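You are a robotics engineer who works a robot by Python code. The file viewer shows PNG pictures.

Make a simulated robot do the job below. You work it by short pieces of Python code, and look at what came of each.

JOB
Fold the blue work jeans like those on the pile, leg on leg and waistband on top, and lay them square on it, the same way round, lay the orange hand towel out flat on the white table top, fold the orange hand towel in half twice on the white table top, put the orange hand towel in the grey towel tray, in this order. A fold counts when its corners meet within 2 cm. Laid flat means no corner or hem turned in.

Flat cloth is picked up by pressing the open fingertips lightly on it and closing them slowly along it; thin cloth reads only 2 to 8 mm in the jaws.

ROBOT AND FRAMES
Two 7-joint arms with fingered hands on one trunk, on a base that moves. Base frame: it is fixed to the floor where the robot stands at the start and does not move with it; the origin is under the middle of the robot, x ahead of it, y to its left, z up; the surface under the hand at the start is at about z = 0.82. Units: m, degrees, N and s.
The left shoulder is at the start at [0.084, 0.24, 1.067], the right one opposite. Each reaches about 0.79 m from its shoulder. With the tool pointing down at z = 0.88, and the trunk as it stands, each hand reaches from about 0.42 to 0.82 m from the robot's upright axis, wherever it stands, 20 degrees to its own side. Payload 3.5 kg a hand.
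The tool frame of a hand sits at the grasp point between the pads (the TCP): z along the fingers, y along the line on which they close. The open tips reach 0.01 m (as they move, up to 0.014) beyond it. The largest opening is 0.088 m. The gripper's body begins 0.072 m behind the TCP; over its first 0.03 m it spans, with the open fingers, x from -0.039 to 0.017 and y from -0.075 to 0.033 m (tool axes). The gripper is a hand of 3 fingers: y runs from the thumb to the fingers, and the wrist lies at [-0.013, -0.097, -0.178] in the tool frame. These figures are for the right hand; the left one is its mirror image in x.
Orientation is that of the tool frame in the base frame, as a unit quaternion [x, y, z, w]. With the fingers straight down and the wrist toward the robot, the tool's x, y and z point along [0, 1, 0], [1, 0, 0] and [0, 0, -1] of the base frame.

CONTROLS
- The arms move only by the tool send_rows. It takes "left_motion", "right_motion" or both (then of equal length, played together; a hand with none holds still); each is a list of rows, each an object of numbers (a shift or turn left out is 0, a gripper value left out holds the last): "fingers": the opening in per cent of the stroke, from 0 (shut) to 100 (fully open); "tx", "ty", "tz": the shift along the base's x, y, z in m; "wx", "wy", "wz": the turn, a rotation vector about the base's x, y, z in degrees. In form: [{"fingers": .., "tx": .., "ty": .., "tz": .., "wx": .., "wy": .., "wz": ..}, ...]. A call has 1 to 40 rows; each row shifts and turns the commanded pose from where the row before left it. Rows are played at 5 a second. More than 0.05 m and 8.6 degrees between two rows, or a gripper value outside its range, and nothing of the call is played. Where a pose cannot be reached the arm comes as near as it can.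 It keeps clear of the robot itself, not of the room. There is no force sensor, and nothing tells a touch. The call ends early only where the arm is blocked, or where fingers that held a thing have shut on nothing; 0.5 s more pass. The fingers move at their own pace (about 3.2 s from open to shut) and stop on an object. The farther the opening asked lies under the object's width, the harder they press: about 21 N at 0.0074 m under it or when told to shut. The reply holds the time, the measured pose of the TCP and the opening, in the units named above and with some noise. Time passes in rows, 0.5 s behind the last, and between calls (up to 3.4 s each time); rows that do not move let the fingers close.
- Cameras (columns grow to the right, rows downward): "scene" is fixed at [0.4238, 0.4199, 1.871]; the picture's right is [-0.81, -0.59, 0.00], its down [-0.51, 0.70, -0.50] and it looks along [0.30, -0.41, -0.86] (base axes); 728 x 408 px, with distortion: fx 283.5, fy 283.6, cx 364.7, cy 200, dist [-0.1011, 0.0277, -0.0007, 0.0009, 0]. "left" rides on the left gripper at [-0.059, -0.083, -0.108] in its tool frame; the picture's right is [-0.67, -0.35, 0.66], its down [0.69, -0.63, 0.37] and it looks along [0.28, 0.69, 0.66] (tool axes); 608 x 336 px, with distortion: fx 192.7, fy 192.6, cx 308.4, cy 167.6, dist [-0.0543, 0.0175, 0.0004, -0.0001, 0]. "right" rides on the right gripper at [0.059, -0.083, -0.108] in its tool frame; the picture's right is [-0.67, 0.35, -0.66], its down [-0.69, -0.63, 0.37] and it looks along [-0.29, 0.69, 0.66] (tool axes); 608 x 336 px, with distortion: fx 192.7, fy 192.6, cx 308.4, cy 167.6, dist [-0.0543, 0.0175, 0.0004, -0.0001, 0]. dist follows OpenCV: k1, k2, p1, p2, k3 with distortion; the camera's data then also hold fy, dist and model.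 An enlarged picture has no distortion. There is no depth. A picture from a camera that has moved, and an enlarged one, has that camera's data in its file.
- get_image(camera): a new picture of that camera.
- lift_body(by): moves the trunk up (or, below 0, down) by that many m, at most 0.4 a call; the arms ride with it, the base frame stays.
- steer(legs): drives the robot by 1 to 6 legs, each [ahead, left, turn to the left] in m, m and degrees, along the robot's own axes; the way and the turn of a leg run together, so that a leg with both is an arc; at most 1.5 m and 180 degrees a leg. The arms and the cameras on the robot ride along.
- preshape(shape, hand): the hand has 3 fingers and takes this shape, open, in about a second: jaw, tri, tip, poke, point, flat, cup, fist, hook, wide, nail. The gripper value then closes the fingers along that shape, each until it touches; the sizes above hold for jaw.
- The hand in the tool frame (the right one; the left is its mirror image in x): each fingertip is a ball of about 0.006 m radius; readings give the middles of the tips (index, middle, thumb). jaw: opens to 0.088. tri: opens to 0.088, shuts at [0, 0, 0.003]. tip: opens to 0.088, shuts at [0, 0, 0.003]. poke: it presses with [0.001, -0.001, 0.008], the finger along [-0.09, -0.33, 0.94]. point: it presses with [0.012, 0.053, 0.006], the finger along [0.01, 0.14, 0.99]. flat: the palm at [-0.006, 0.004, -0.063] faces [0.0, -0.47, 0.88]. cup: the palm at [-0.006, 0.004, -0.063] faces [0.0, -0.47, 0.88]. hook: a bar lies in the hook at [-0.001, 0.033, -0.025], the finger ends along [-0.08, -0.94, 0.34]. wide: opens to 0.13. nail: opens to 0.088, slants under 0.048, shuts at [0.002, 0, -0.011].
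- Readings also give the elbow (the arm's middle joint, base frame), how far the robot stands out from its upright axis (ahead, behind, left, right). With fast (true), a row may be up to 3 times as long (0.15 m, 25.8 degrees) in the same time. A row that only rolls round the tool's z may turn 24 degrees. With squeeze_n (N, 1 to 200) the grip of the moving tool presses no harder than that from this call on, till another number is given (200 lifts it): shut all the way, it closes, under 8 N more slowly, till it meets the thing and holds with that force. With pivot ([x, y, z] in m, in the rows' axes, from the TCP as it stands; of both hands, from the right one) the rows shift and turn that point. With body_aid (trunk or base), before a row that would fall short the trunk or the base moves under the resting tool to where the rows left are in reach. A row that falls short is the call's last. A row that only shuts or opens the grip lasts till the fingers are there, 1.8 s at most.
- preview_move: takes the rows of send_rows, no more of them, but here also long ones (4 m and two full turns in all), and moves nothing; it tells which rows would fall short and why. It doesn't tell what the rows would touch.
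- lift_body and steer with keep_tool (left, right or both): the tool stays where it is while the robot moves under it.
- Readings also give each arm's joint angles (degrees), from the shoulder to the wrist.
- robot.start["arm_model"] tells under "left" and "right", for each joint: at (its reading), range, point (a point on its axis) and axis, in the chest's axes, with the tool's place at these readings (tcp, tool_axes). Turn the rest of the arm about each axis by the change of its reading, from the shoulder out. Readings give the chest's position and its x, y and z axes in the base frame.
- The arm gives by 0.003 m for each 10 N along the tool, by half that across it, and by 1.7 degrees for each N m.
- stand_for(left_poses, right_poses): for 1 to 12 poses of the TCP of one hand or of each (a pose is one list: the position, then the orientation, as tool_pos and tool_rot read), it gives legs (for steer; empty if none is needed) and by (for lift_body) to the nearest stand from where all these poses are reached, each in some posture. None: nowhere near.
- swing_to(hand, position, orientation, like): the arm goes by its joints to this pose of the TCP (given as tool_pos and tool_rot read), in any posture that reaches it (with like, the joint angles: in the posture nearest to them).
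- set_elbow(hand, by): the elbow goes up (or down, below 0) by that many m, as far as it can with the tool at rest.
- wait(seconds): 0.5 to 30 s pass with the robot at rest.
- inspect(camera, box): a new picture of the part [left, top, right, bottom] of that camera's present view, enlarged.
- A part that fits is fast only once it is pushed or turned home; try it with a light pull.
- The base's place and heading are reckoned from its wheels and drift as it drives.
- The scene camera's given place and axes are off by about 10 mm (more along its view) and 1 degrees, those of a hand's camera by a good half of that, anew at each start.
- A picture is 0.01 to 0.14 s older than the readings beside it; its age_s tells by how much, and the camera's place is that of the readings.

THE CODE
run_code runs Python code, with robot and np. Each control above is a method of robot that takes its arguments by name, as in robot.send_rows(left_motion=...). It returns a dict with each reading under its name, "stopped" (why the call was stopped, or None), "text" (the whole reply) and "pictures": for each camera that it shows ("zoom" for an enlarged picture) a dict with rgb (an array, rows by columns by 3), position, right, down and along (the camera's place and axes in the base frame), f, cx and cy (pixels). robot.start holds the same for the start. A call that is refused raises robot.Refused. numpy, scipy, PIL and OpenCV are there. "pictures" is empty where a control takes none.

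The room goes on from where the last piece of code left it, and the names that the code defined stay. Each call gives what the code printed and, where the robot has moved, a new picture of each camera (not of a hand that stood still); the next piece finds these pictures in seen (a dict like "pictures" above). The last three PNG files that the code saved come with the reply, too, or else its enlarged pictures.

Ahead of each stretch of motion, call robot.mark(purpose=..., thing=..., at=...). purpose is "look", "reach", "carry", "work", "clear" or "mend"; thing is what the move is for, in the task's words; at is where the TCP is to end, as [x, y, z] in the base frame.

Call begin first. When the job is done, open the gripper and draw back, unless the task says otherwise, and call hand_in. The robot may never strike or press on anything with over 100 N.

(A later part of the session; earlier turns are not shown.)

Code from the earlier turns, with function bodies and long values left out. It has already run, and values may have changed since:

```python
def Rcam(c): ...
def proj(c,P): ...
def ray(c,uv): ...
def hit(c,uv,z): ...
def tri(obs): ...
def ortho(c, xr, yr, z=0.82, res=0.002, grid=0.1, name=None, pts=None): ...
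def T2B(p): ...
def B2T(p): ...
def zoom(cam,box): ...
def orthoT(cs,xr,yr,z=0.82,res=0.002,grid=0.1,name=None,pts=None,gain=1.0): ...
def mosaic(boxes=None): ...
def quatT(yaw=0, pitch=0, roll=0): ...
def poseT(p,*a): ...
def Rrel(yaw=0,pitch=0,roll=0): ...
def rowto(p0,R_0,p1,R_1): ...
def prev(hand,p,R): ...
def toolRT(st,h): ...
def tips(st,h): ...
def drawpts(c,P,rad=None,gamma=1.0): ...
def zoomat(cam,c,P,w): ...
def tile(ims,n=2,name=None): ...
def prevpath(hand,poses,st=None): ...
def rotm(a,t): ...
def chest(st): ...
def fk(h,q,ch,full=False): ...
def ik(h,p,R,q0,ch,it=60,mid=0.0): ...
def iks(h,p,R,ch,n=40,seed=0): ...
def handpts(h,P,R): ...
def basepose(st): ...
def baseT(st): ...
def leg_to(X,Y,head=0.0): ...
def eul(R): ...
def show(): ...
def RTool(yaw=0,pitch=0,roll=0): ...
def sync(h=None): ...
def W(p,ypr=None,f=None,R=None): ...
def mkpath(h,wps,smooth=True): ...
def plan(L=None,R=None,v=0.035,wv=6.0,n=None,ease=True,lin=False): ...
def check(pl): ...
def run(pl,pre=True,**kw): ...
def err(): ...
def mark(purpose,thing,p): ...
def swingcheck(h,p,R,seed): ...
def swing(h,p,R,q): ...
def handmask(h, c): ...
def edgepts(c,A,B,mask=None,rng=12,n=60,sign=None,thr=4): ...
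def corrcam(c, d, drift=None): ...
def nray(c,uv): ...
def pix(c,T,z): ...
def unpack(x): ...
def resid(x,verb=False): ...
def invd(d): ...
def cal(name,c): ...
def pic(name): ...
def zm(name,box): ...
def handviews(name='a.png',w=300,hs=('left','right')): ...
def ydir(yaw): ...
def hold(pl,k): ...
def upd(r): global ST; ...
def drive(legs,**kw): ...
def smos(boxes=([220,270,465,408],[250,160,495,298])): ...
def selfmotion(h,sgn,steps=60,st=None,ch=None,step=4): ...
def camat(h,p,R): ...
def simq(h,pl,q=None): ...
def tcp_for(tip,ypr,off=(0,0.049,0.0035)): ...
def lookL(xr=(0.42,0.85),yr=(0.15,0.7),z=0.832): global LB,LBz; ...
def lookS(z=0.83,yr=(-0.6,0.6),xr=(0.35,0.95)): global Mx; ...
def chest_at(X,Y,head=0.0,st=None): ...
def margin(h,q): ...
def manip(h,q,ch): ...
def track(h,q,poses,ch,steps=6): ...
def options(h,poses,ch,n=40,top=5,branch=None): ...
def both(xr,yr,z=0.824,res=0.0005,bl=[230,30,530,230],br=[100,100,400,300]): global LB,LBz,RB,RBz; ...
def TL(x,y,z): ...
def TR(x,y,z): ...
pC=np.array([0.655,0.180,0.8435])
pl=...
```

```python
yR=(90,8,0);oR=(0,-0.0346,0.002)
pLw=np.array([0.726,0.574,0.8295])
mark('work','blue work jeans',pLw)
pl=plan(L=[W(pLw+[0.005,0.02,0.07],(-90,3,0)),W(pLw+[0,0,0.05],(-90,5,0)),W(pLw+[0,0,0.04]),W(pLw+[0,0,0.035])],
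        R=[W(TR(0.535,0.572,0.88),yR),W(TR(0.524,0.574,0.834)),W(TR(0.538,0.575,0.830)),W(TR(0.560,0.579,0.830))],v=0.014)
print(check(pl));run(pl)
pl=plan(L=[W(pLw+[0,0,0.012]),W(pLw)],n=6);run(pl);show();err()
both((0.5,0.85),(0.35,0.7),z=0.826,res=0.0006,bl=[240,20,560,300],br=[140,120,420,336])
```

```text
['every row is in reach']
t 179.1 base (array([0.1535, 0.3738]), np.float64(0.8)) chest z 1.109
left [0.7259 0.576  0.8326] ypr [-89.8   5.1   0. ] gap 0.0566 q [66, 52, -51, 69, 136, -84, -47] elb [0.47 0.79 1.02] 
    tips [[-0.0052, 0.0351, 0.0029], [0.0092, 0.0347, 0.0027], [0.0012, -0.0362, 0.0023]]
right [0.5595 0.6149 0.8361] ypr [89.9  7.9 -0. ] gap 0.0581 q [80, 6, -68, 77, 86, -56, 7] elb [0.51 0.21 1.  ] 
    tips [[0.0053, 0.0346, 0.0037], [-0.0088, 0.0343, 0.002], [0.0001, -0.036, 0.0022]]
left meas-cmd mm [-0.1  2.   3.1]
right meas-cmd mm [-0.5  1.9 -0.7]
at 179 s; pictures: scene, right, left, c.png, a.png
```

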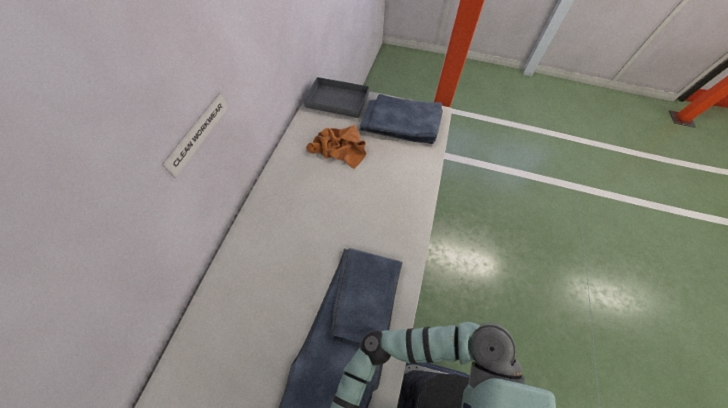

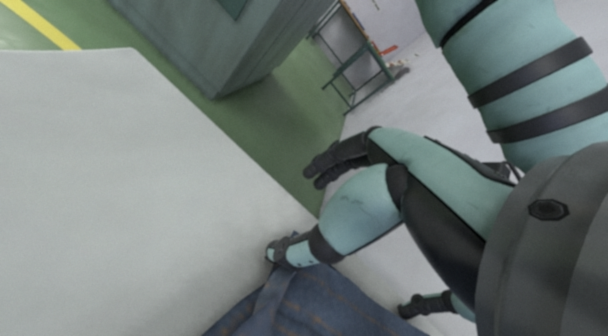

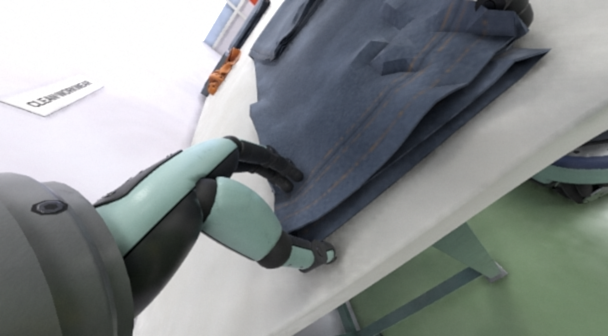

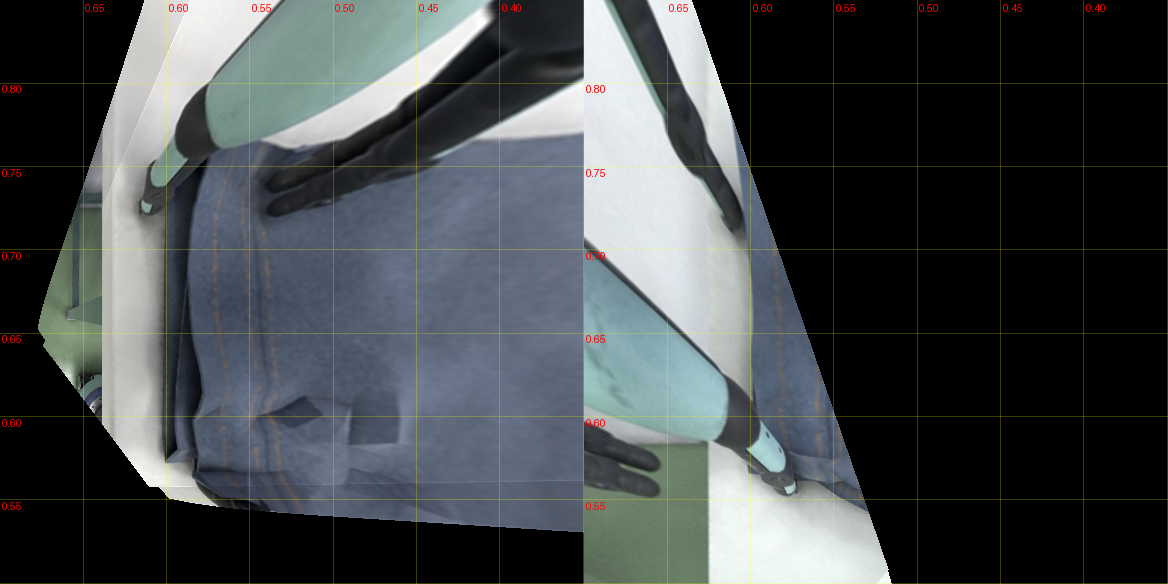

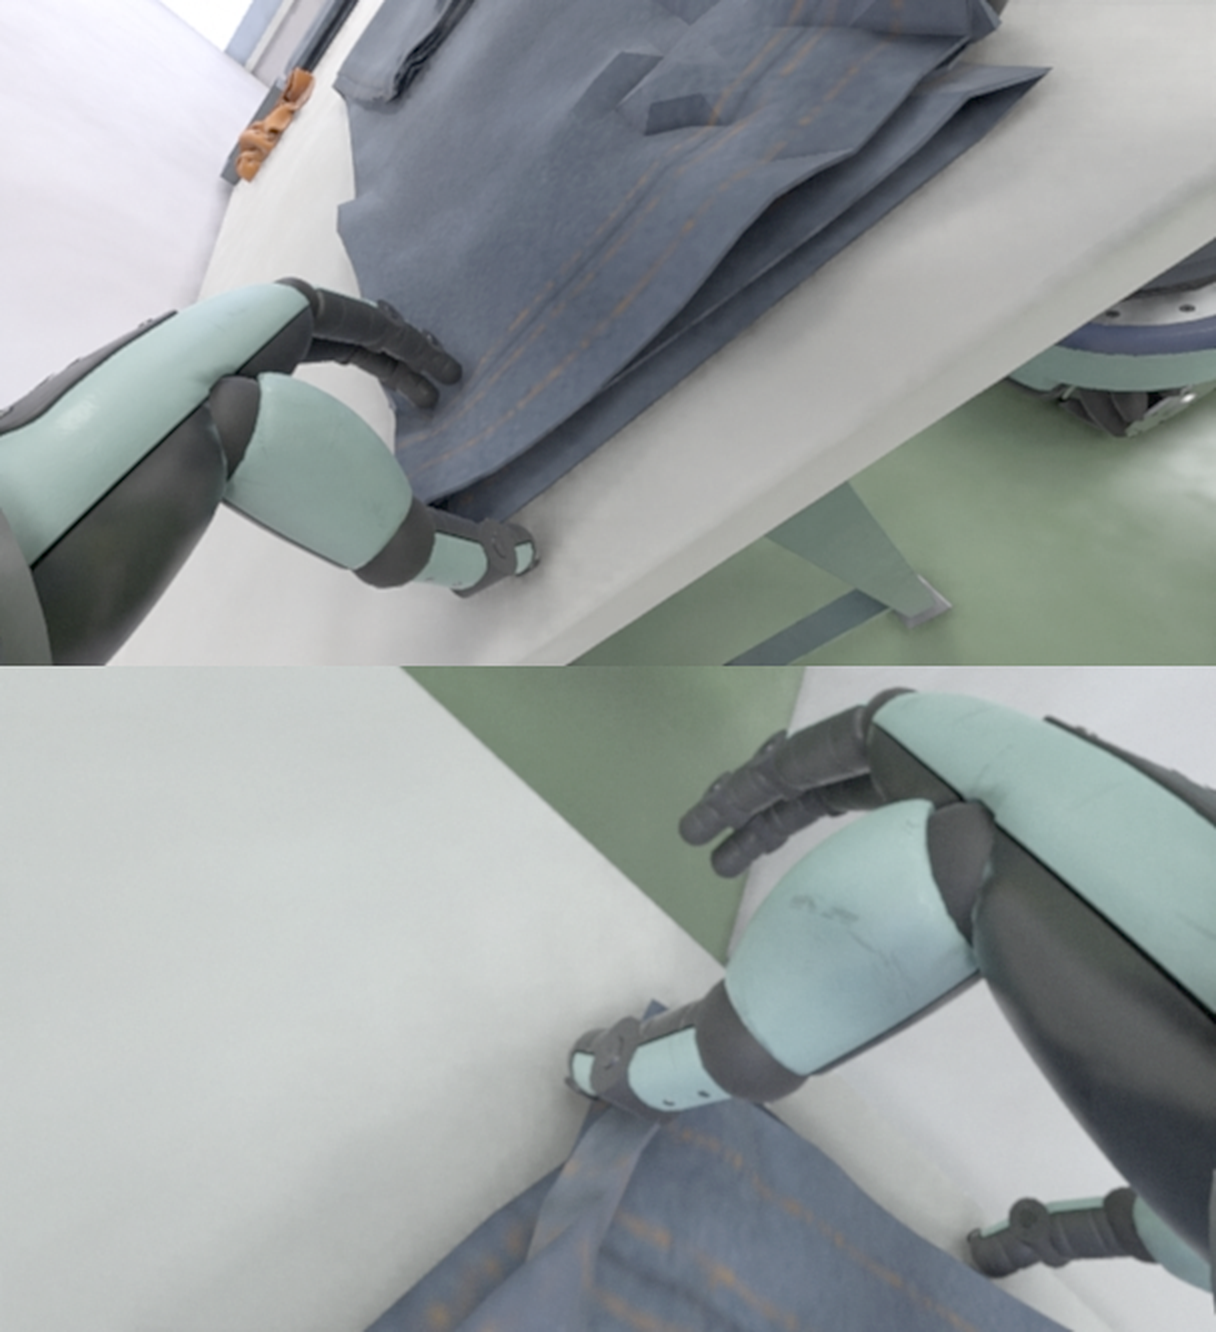

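```python
for x0 in (0.645,0.66,0.675):
    pl=plan(L=[W([0.72,0.574,0.856]),W([x0,0.580,0.858]),W([x0,0.580,0.835]),W([x0+0.02,0.580,0.833]),W([0.738,0.578,0.832])],v=0.016)
    c=check(pl);print(x0,c)
    if 'every row' in c[0]: break
run(pl);show();err()
both((0.5,0.85),(0.35,0.7),z=0.826,res=0.0006,bl=[240,20,560,300],br=[140,120,420,336])
```

```text
0.645 ['every row is in reach']
t 182.8 base (array([0.1535, 0.3738]), np.float64(0.8)) chest z 1.1092
left [0.7366 0.5794 0.8327] ypr [-90.1   5.4   0.1] gap 0.0553 q [67, 50, -50, 65, 138, -86, -49] elb [0.47 0.78 1.02] 
    tips [[-0.0047, 0.0341, 0.0034], [0.0102, 0.0347, 0.0027], [0.0003, -0.0354, 0.0021]]
right [0.5598 0.615  0.8361] ypr [90.   7.8  0. ] gap 0.0581 q [80, 6, -68, 77, 86, -56, 7] elb [0.51 0.21 1.  ] 
    tips [[0.0053, 0.0346, 0.0037], [-0.0088, 0.0343, 0.002], [0.0001, -0.036, 0.0022]]
left meas-cmd mm [-1.4  1.4  0.7]
right meas-cmd mm [-0.2  2.  -0.7]
at 183 s; pictures: scene, left, c.png, a.png
```

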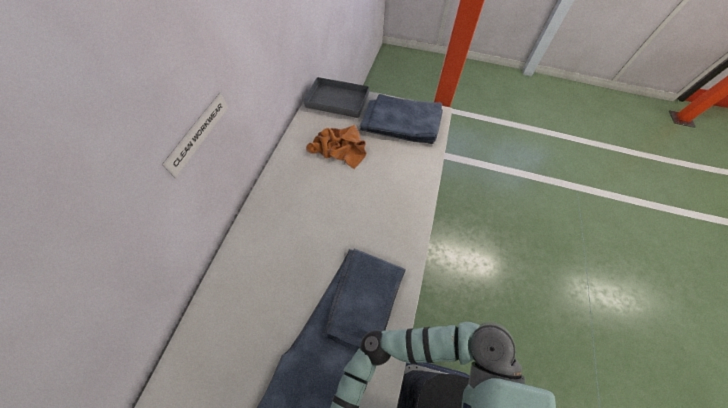

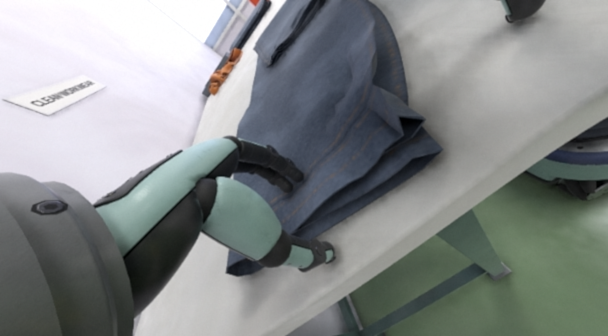

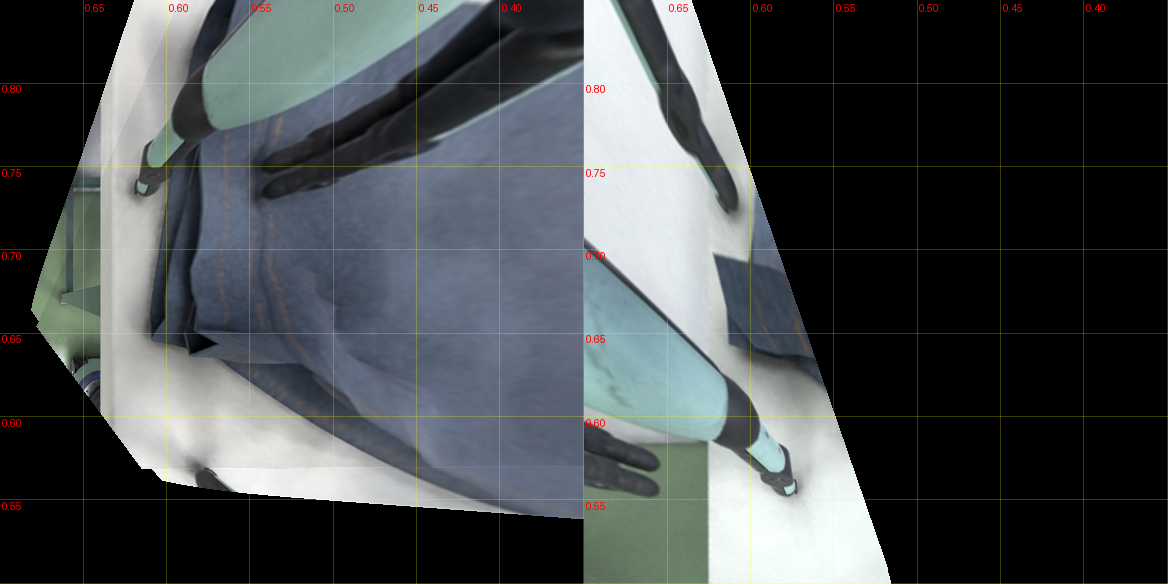

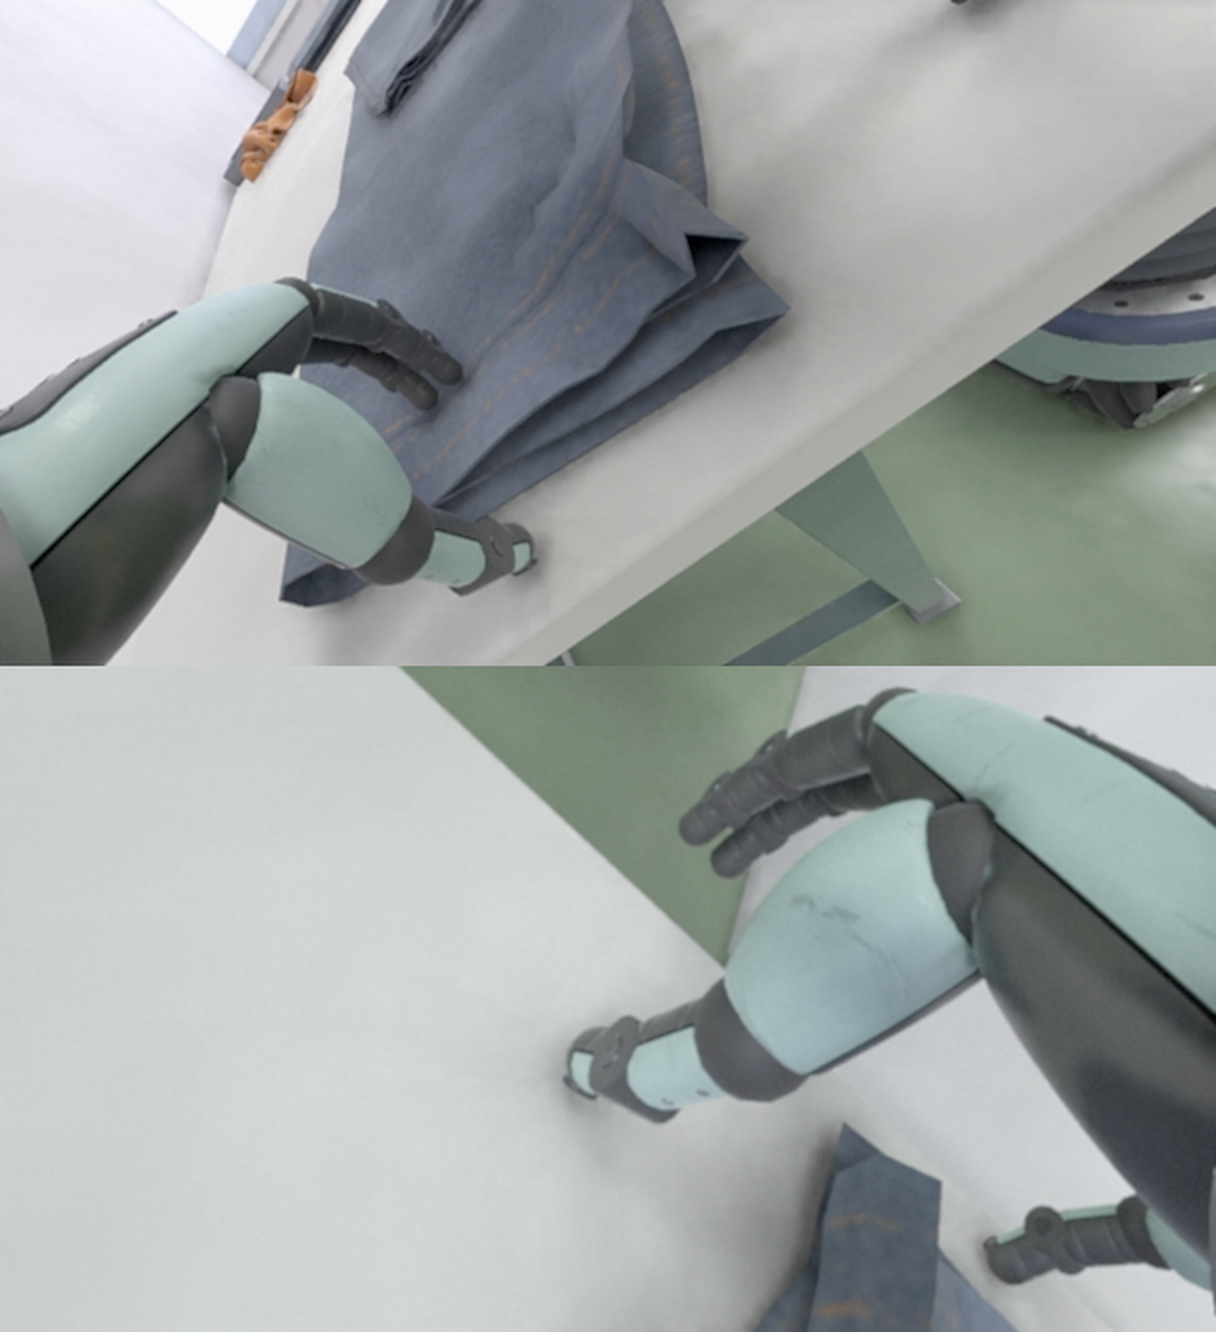

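```python
mark('mend','blue work jeans',[0.662,0.58,0.832])
pl=plan(L=[W([0.662,0.579,0.8315])],v=0.014);run(pl);show();err()
both((0.5,0.85),(0.35,0.7),z=0.826,res=0.0006,bl=[240,20,560,300],br=[140,120,420,336]);lookS()
```

```text
t 184.9 base (array([0.1535, 0.3738]), np.float64(0.8)) chest z 1.1088
left [0.6628 0.5812 0.8327] ypr [-89.9   5.2   0.4] gap 0.0568 q [58, 63, -50, 90, 133, -75, -43] elb [0.42 0.84 1.03] 
    tips [[-0.0071, 0.0361, 0.0025], [0.0095, 0.0355, 0.0039], [-0.0004, -0.0345, 0.0015]]
right [0.5601 0.615  0.8359] ypr [89.9  7.8  0. ] gap 0.0581 q [80, 6, -68, 78, 86, -56, 7] elb [0.51 0.21 1.  ] 
    tips [[0.0053, 0.0346, 0.0037], [-0.0088, 0.0343, 0.002], [0.0001, -0.036, 0.0022]]
left meas-cmd mm [0.8 2.2 1.2]
right meas-cmd mm [ 0.1  2.  -0.9]
at 185 s; pictures: scene, left, c.png, a.png, b.png
```

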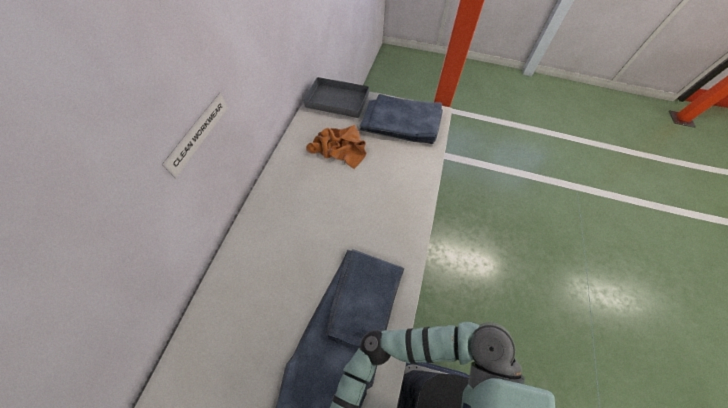

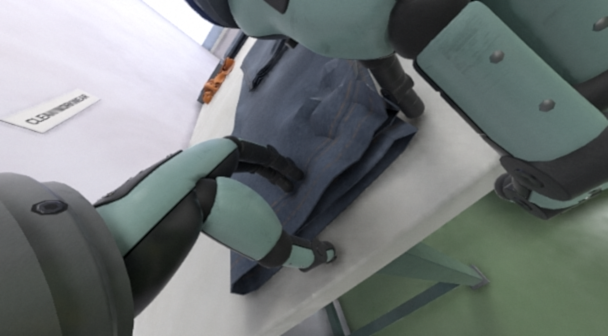

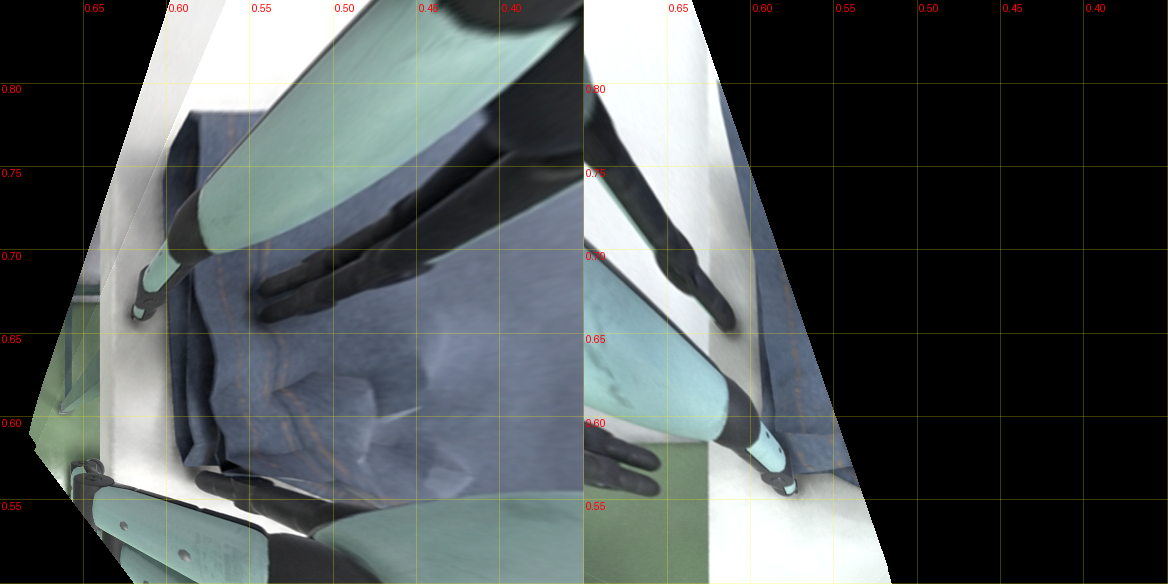

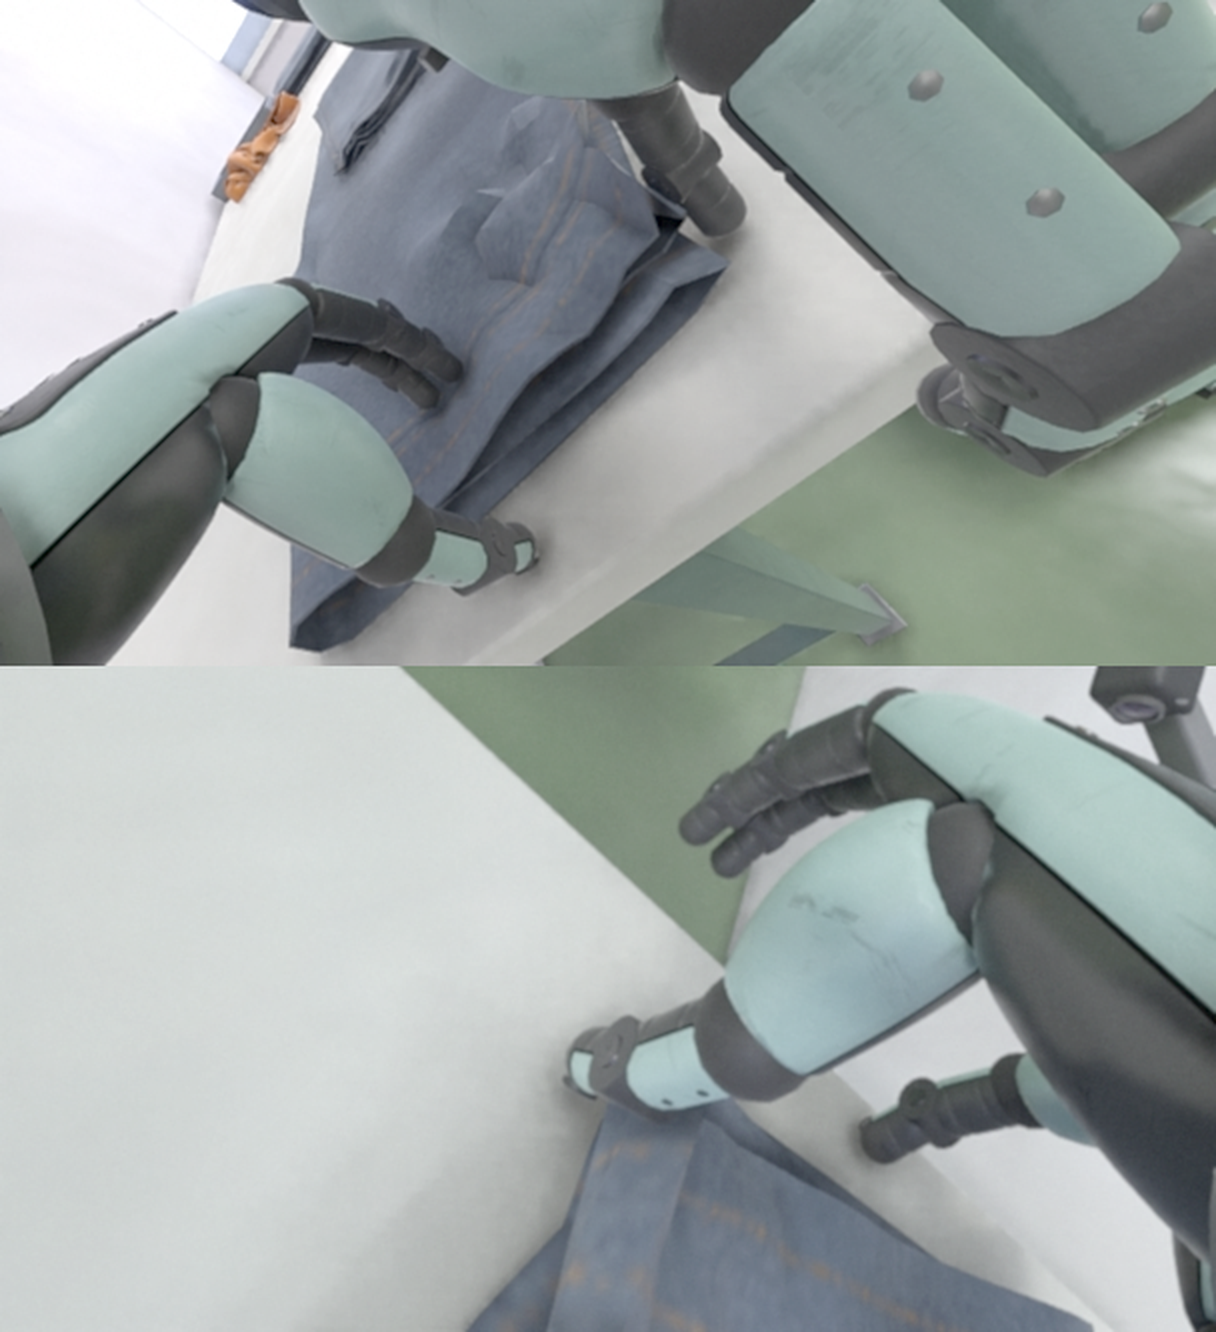

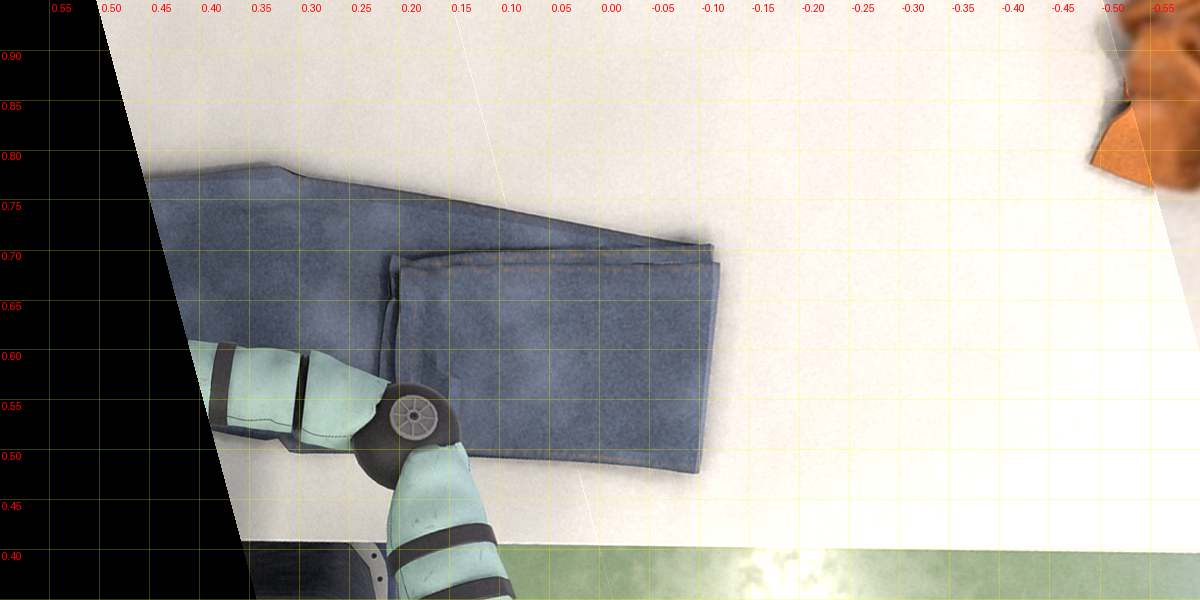

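```python
mark('reach','blue work jeans',[0.735,0.574,0.83])
pl=plan(L=[W([0.665,0.58,0.86]),W([0.738,0.585,0.885])],R=[W([0.555,0.607,0.865],(90,4,0)),W([0.608,0.57,0.885],(90,-5,0))],v=0.02);run(pl);show()
both((0.5,0.85),(0.35,0.7),z=0.826,res=0.0006,bl=[240,20,560,300],br=[120,120,420,336]);lookS()
```

```text
t 186.9 base (array([0.1535, 0.3738]), np.float64(0.8)) chest z 1.1087
left [0.7377 0.5869 0.8836] ypr [-90.1   5.2   0. ] gap 0.0564 q [71, 54, -50, 68, 142, -90, -44] elb [0.47 0.79 1.05] 
    tips [[-0.0056, 0.0351, 0.0024], [0.0095, 0.0355, 0.0039], [0.0005, -0.0359, 0.0023]]
right [0.6082 0.5723 0.8843] ypr [90.  -5.2  0.1] gap 0.0581 q [92, 9, -66, 70, 104, -74, 7] elb [0.53 0.22 1.06] 
    tips [[0.0053, 0.0346, 0.0037], [-0.0088, 0.0343, 0.002], [0.0001, -0.036, 0.0022]]
at 187 s; pictures: scene, right, left, c.png, a.png, b.png
```

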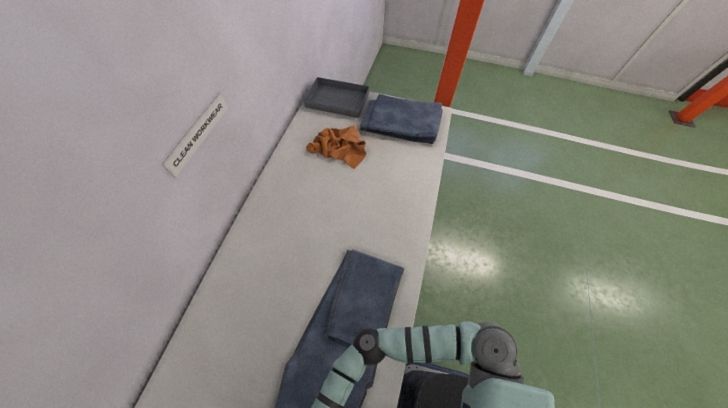

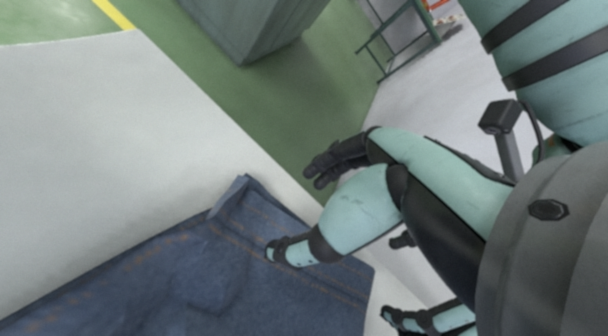

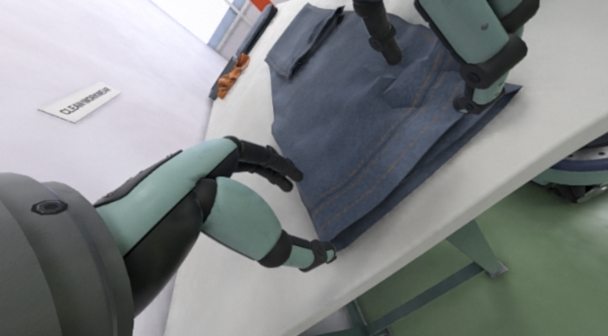

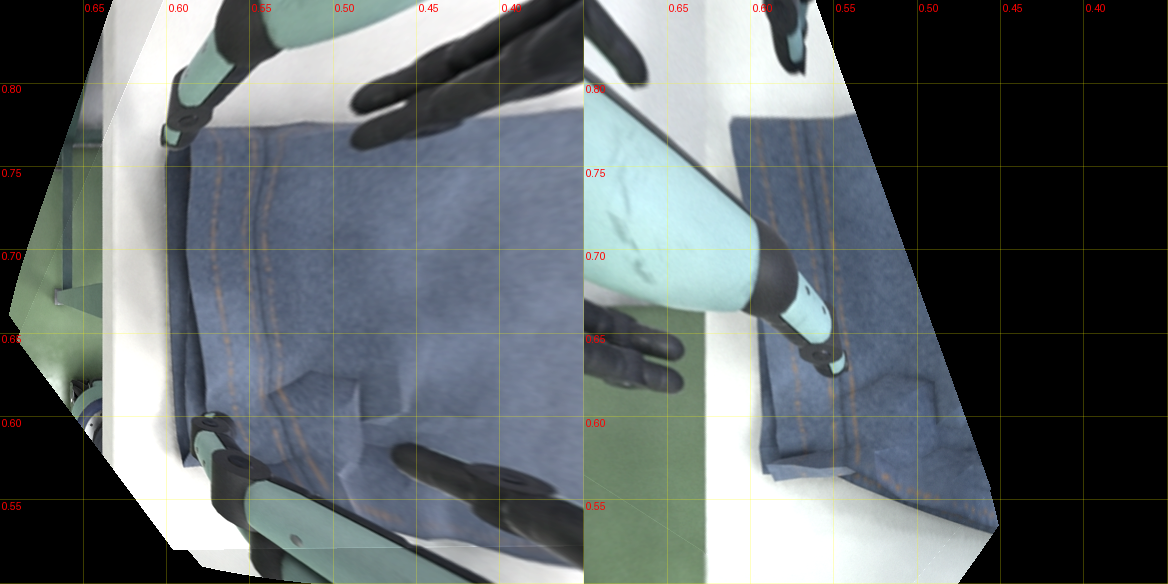

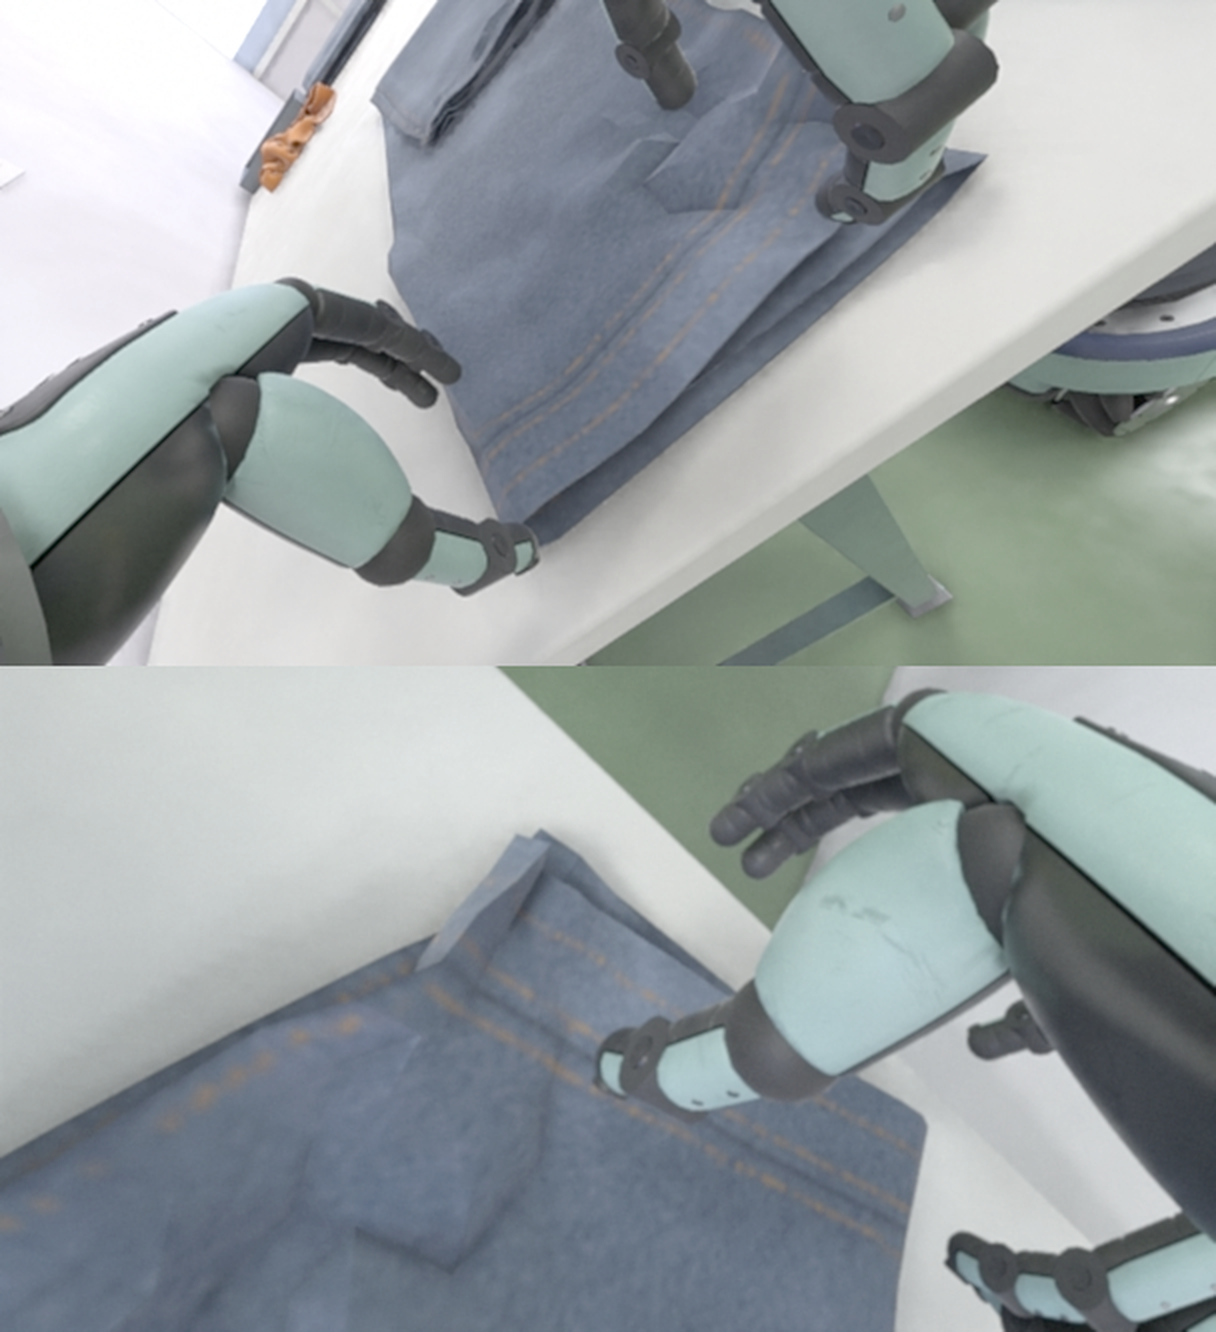

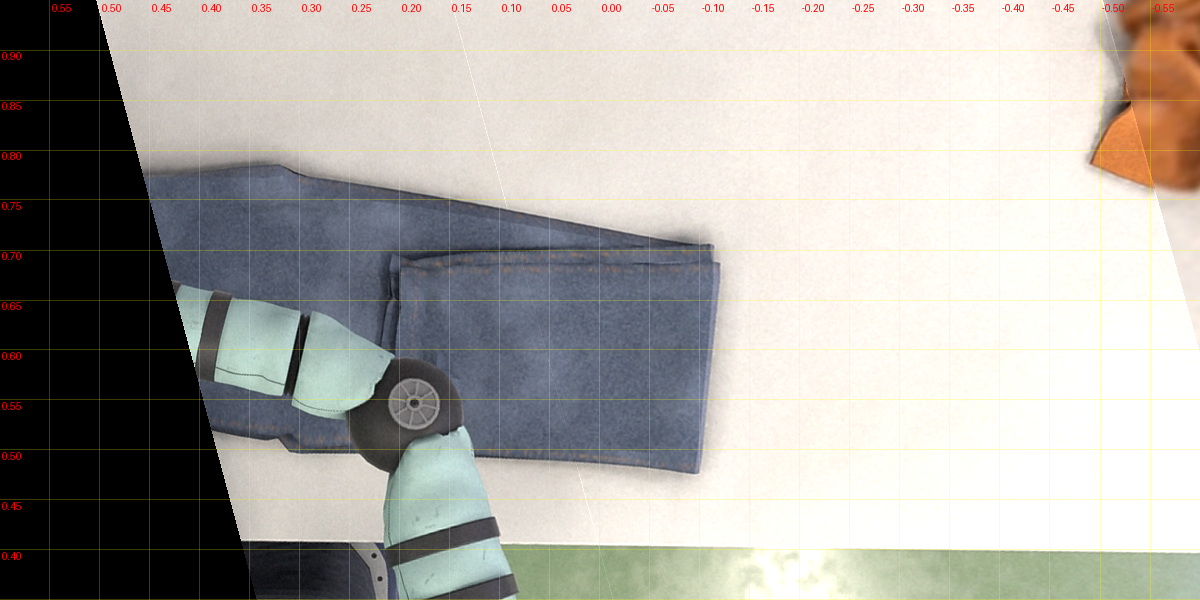

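```python
pLw=np.array([0.738,0.573,0.8295]);pRw=np.array([0.614,0.564,0.8295])
pl=plan(L=[W(pLw+[0,0,0.015]),W(pLw)],R=[W(pRw+[0,0,0.015]),W(pRw)],v=0.012);run(pl);err()
pl=plan(L=[W(pLw+[0,-0.014,0],(-90,8,0),34),W(pLw+[0,-0.022,0.0005],(-90,8,0),0)],R=[W(pRw+[0,-0.014,-0.0005],(90,-8,0),34),W(pRw+[0,-0.022,-0.0005],(90,-8,0),0)],n=16,ease=False,lin=True)
for h in pl:
    f=np.linspace(66,0,17)[1:]
    for row,v in zip(pl[h]['rows'],f): row['fingers']=float(v)
    pl[h]['f']=f
run(hold(pl,2),squeeze_n=13);show();err()
both((0.5,0.85),(0.35,0.7),z=0.826,res=0.0006,bl=[240,20,560,300],br=[120,120,420,336])
```

```text
left meas-cmd mm [-1.1  1.8  3. ]
right meas-cmd mm [-0.2  2.1  3.2]
t 192.4 base (array([0.1535, 0.3738]), np.float64(0.8)) chest z 1.1096
left [0.7367 0.5539 0.8325] ypr [-89.8   8.    0.1] gap 0.0165 q [67, 48, -51, 65, 138, -83, -50] elb [0.48 0.77 1.02] 
    tips [[-0.0054, 0.0127, 0.0014], [0.0094, 0.0139, 0.0026], [-0.0011, -0.0066, 0.0007]]
right [0.6134 0.546  0.8318] ypr [89.8 -8.  -0.3] gap 0.0169 q [86, 10, -69, 70, 100, -72, 4] elb [0.53 0.2  1.03] 
    tips [[0.0048, 0.013, 0.0022], [-0.0098, 0.0135, 0.0017], [0.0, -0.0066, -0.0003]]
left meas-cmd mm [-1.3  2.9  2.5]
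right meas-cmd mm [-0.6  4.   2.8]
at 192 s; pictures: scene, right, left, c.png, a.png
```

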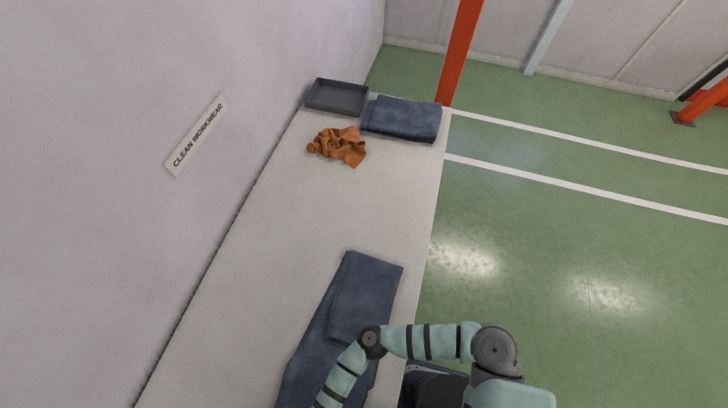

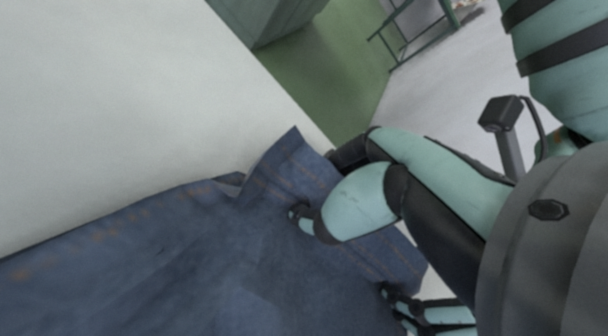

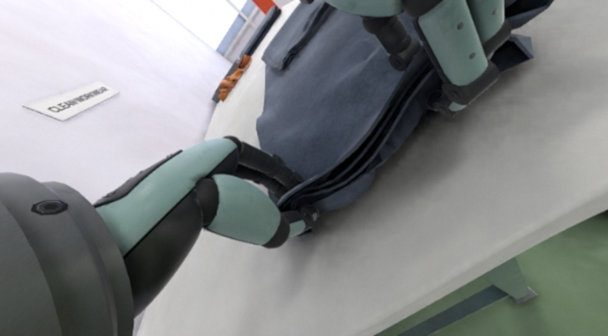

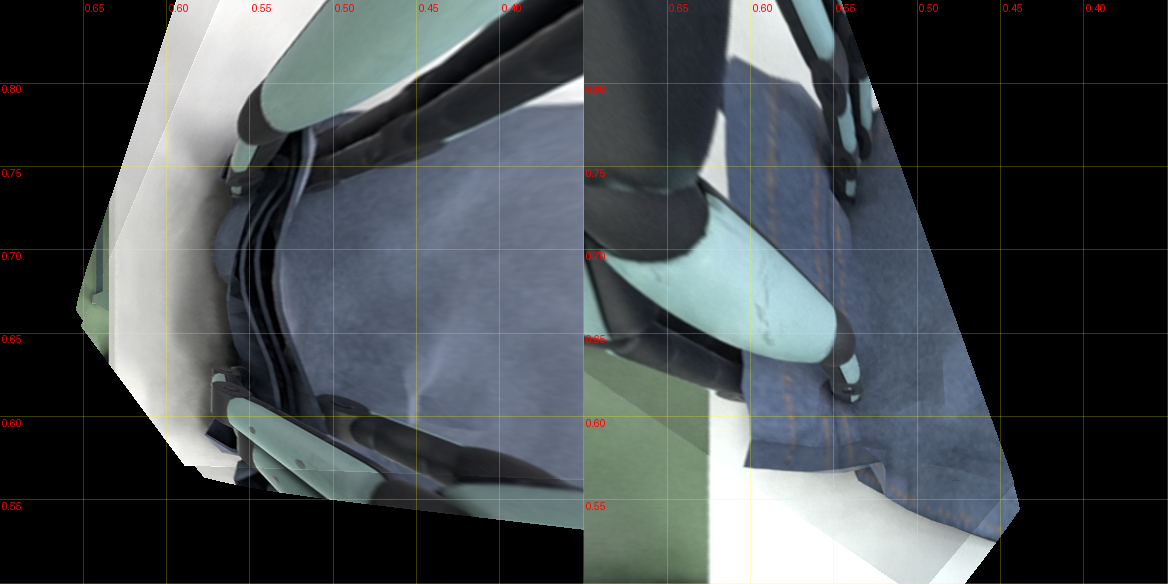

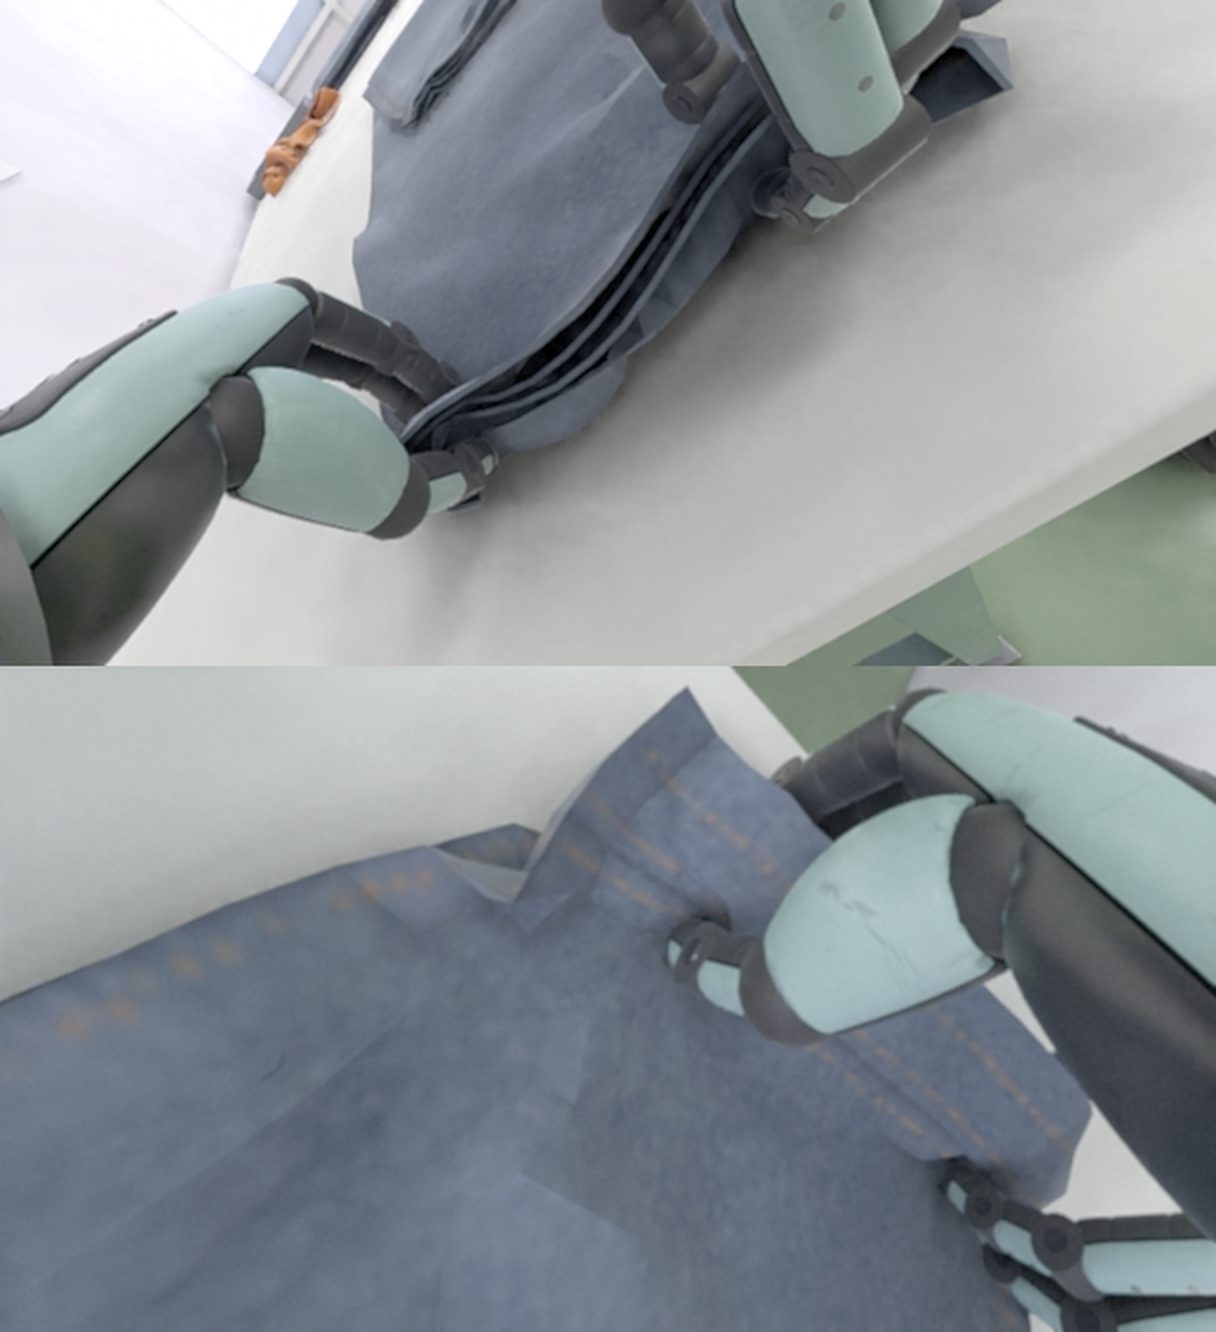

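```python
mark('work','blue work jeans',[0.61,0.03,1.02])
pl=plan(L=[W([0.738,0.546,0.87],(-90,4,0)),W([0.736,0.52,0.95],(-92,0,0)),W([0.732,0.467,1.02],(-94,0,0))],R=[W([0.614,0.540,0.87],(90,-4,0)),W([0.612,0.52,0.95],(88,0,0)),W([0.608,0.473,1.02],(86,0,0))],v=0.025)
print(check(pl));run(pl);show()
```

```text
['every row is in reach']
t 195.5 base (array([0.1535, 0.3738]), np.float64(0.8)) chest z 1.1087
left [0.7311 0.4687 1.0183] ypr [-93.8   0.1  -0.2] gap 0.0131 q [93, 47, -57, 70, 145, -96, -22] elb [0.52 0.73 1.13] 
    tips [[-0.0046, 0.013, 0.003], [0.0103, 0.0135, 0.0011], [-0.002, -0.004, 0.0003]]
right [0.6074 0.4752 1.0199] ypr [85.9 -0.3  0. ] gap 0.0099 q [97, 32, -58, 94, 116, -80, 20] elb [0.54 0.11 1.13] 
    tips [[0.0051, 0.0097, 0.0031], [-0.0087, 0.0112, 0.0032], [-0.0001, -0.0071, 0.0014]]
at 196 s; pictures: scene, right, left
```

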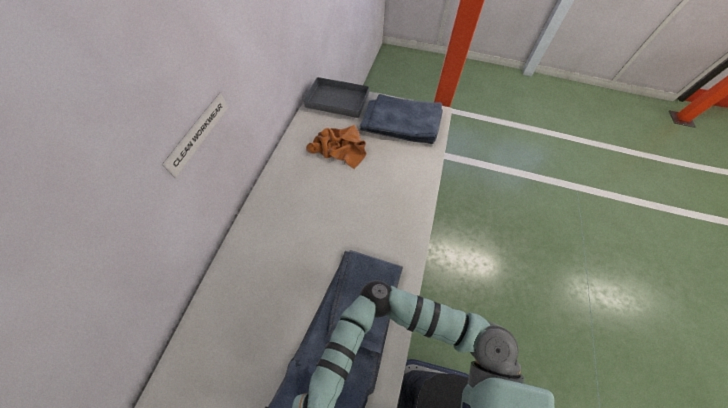

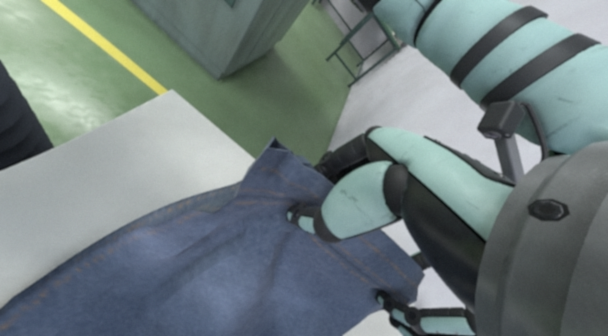

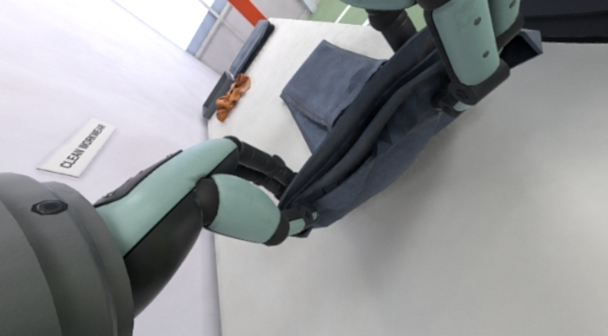

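```python
drive([leg_to(0.152,-0.04,0.5)]);show();err();sync()
both((0.4,0.85),(-0.2,0.4),z=0.832,res=0.0009,bl=[200,0,608,300],br=[20,60,420,336]);lookS()
```

```text
t 198.5 base (array([ 0.1484, -0.0403]), np.float64(0.5)) chest z 1.1087
left [0.7273 0.0475 1.0188] ypr [-94.3  -0.    0. ] gap 0.0129 q [93, 47, -57, 70, 145, -96, -22] elb [0.51 0.31 1.13] 
    tips [[-0.0046, 0.013, 0.003], [0.0103, 0.0135, 0.0011], [-0.002, -0.004, 0.0003]]
right [0.6031 0.055  1.0206] ypr [85.8 -0.2  0. ] gap 0.0097 q [97, 32, -58, 94, 116, -80, 20] elb [ 0.54 -0.31  1.13] 
    tips [[0.0051, 0.0097, 0.0031], [-0.0087, 0.0112, 0.0032], [-0.0001, -0.0071, 0.0014]]
left meas-cmd mm [-0.  -2.4 -1.2]
right meas-cmd mm [-0.3 -1.5  0.6]
at 199 s; pictures: scene, right, left, c.png, a.png, b.png
```

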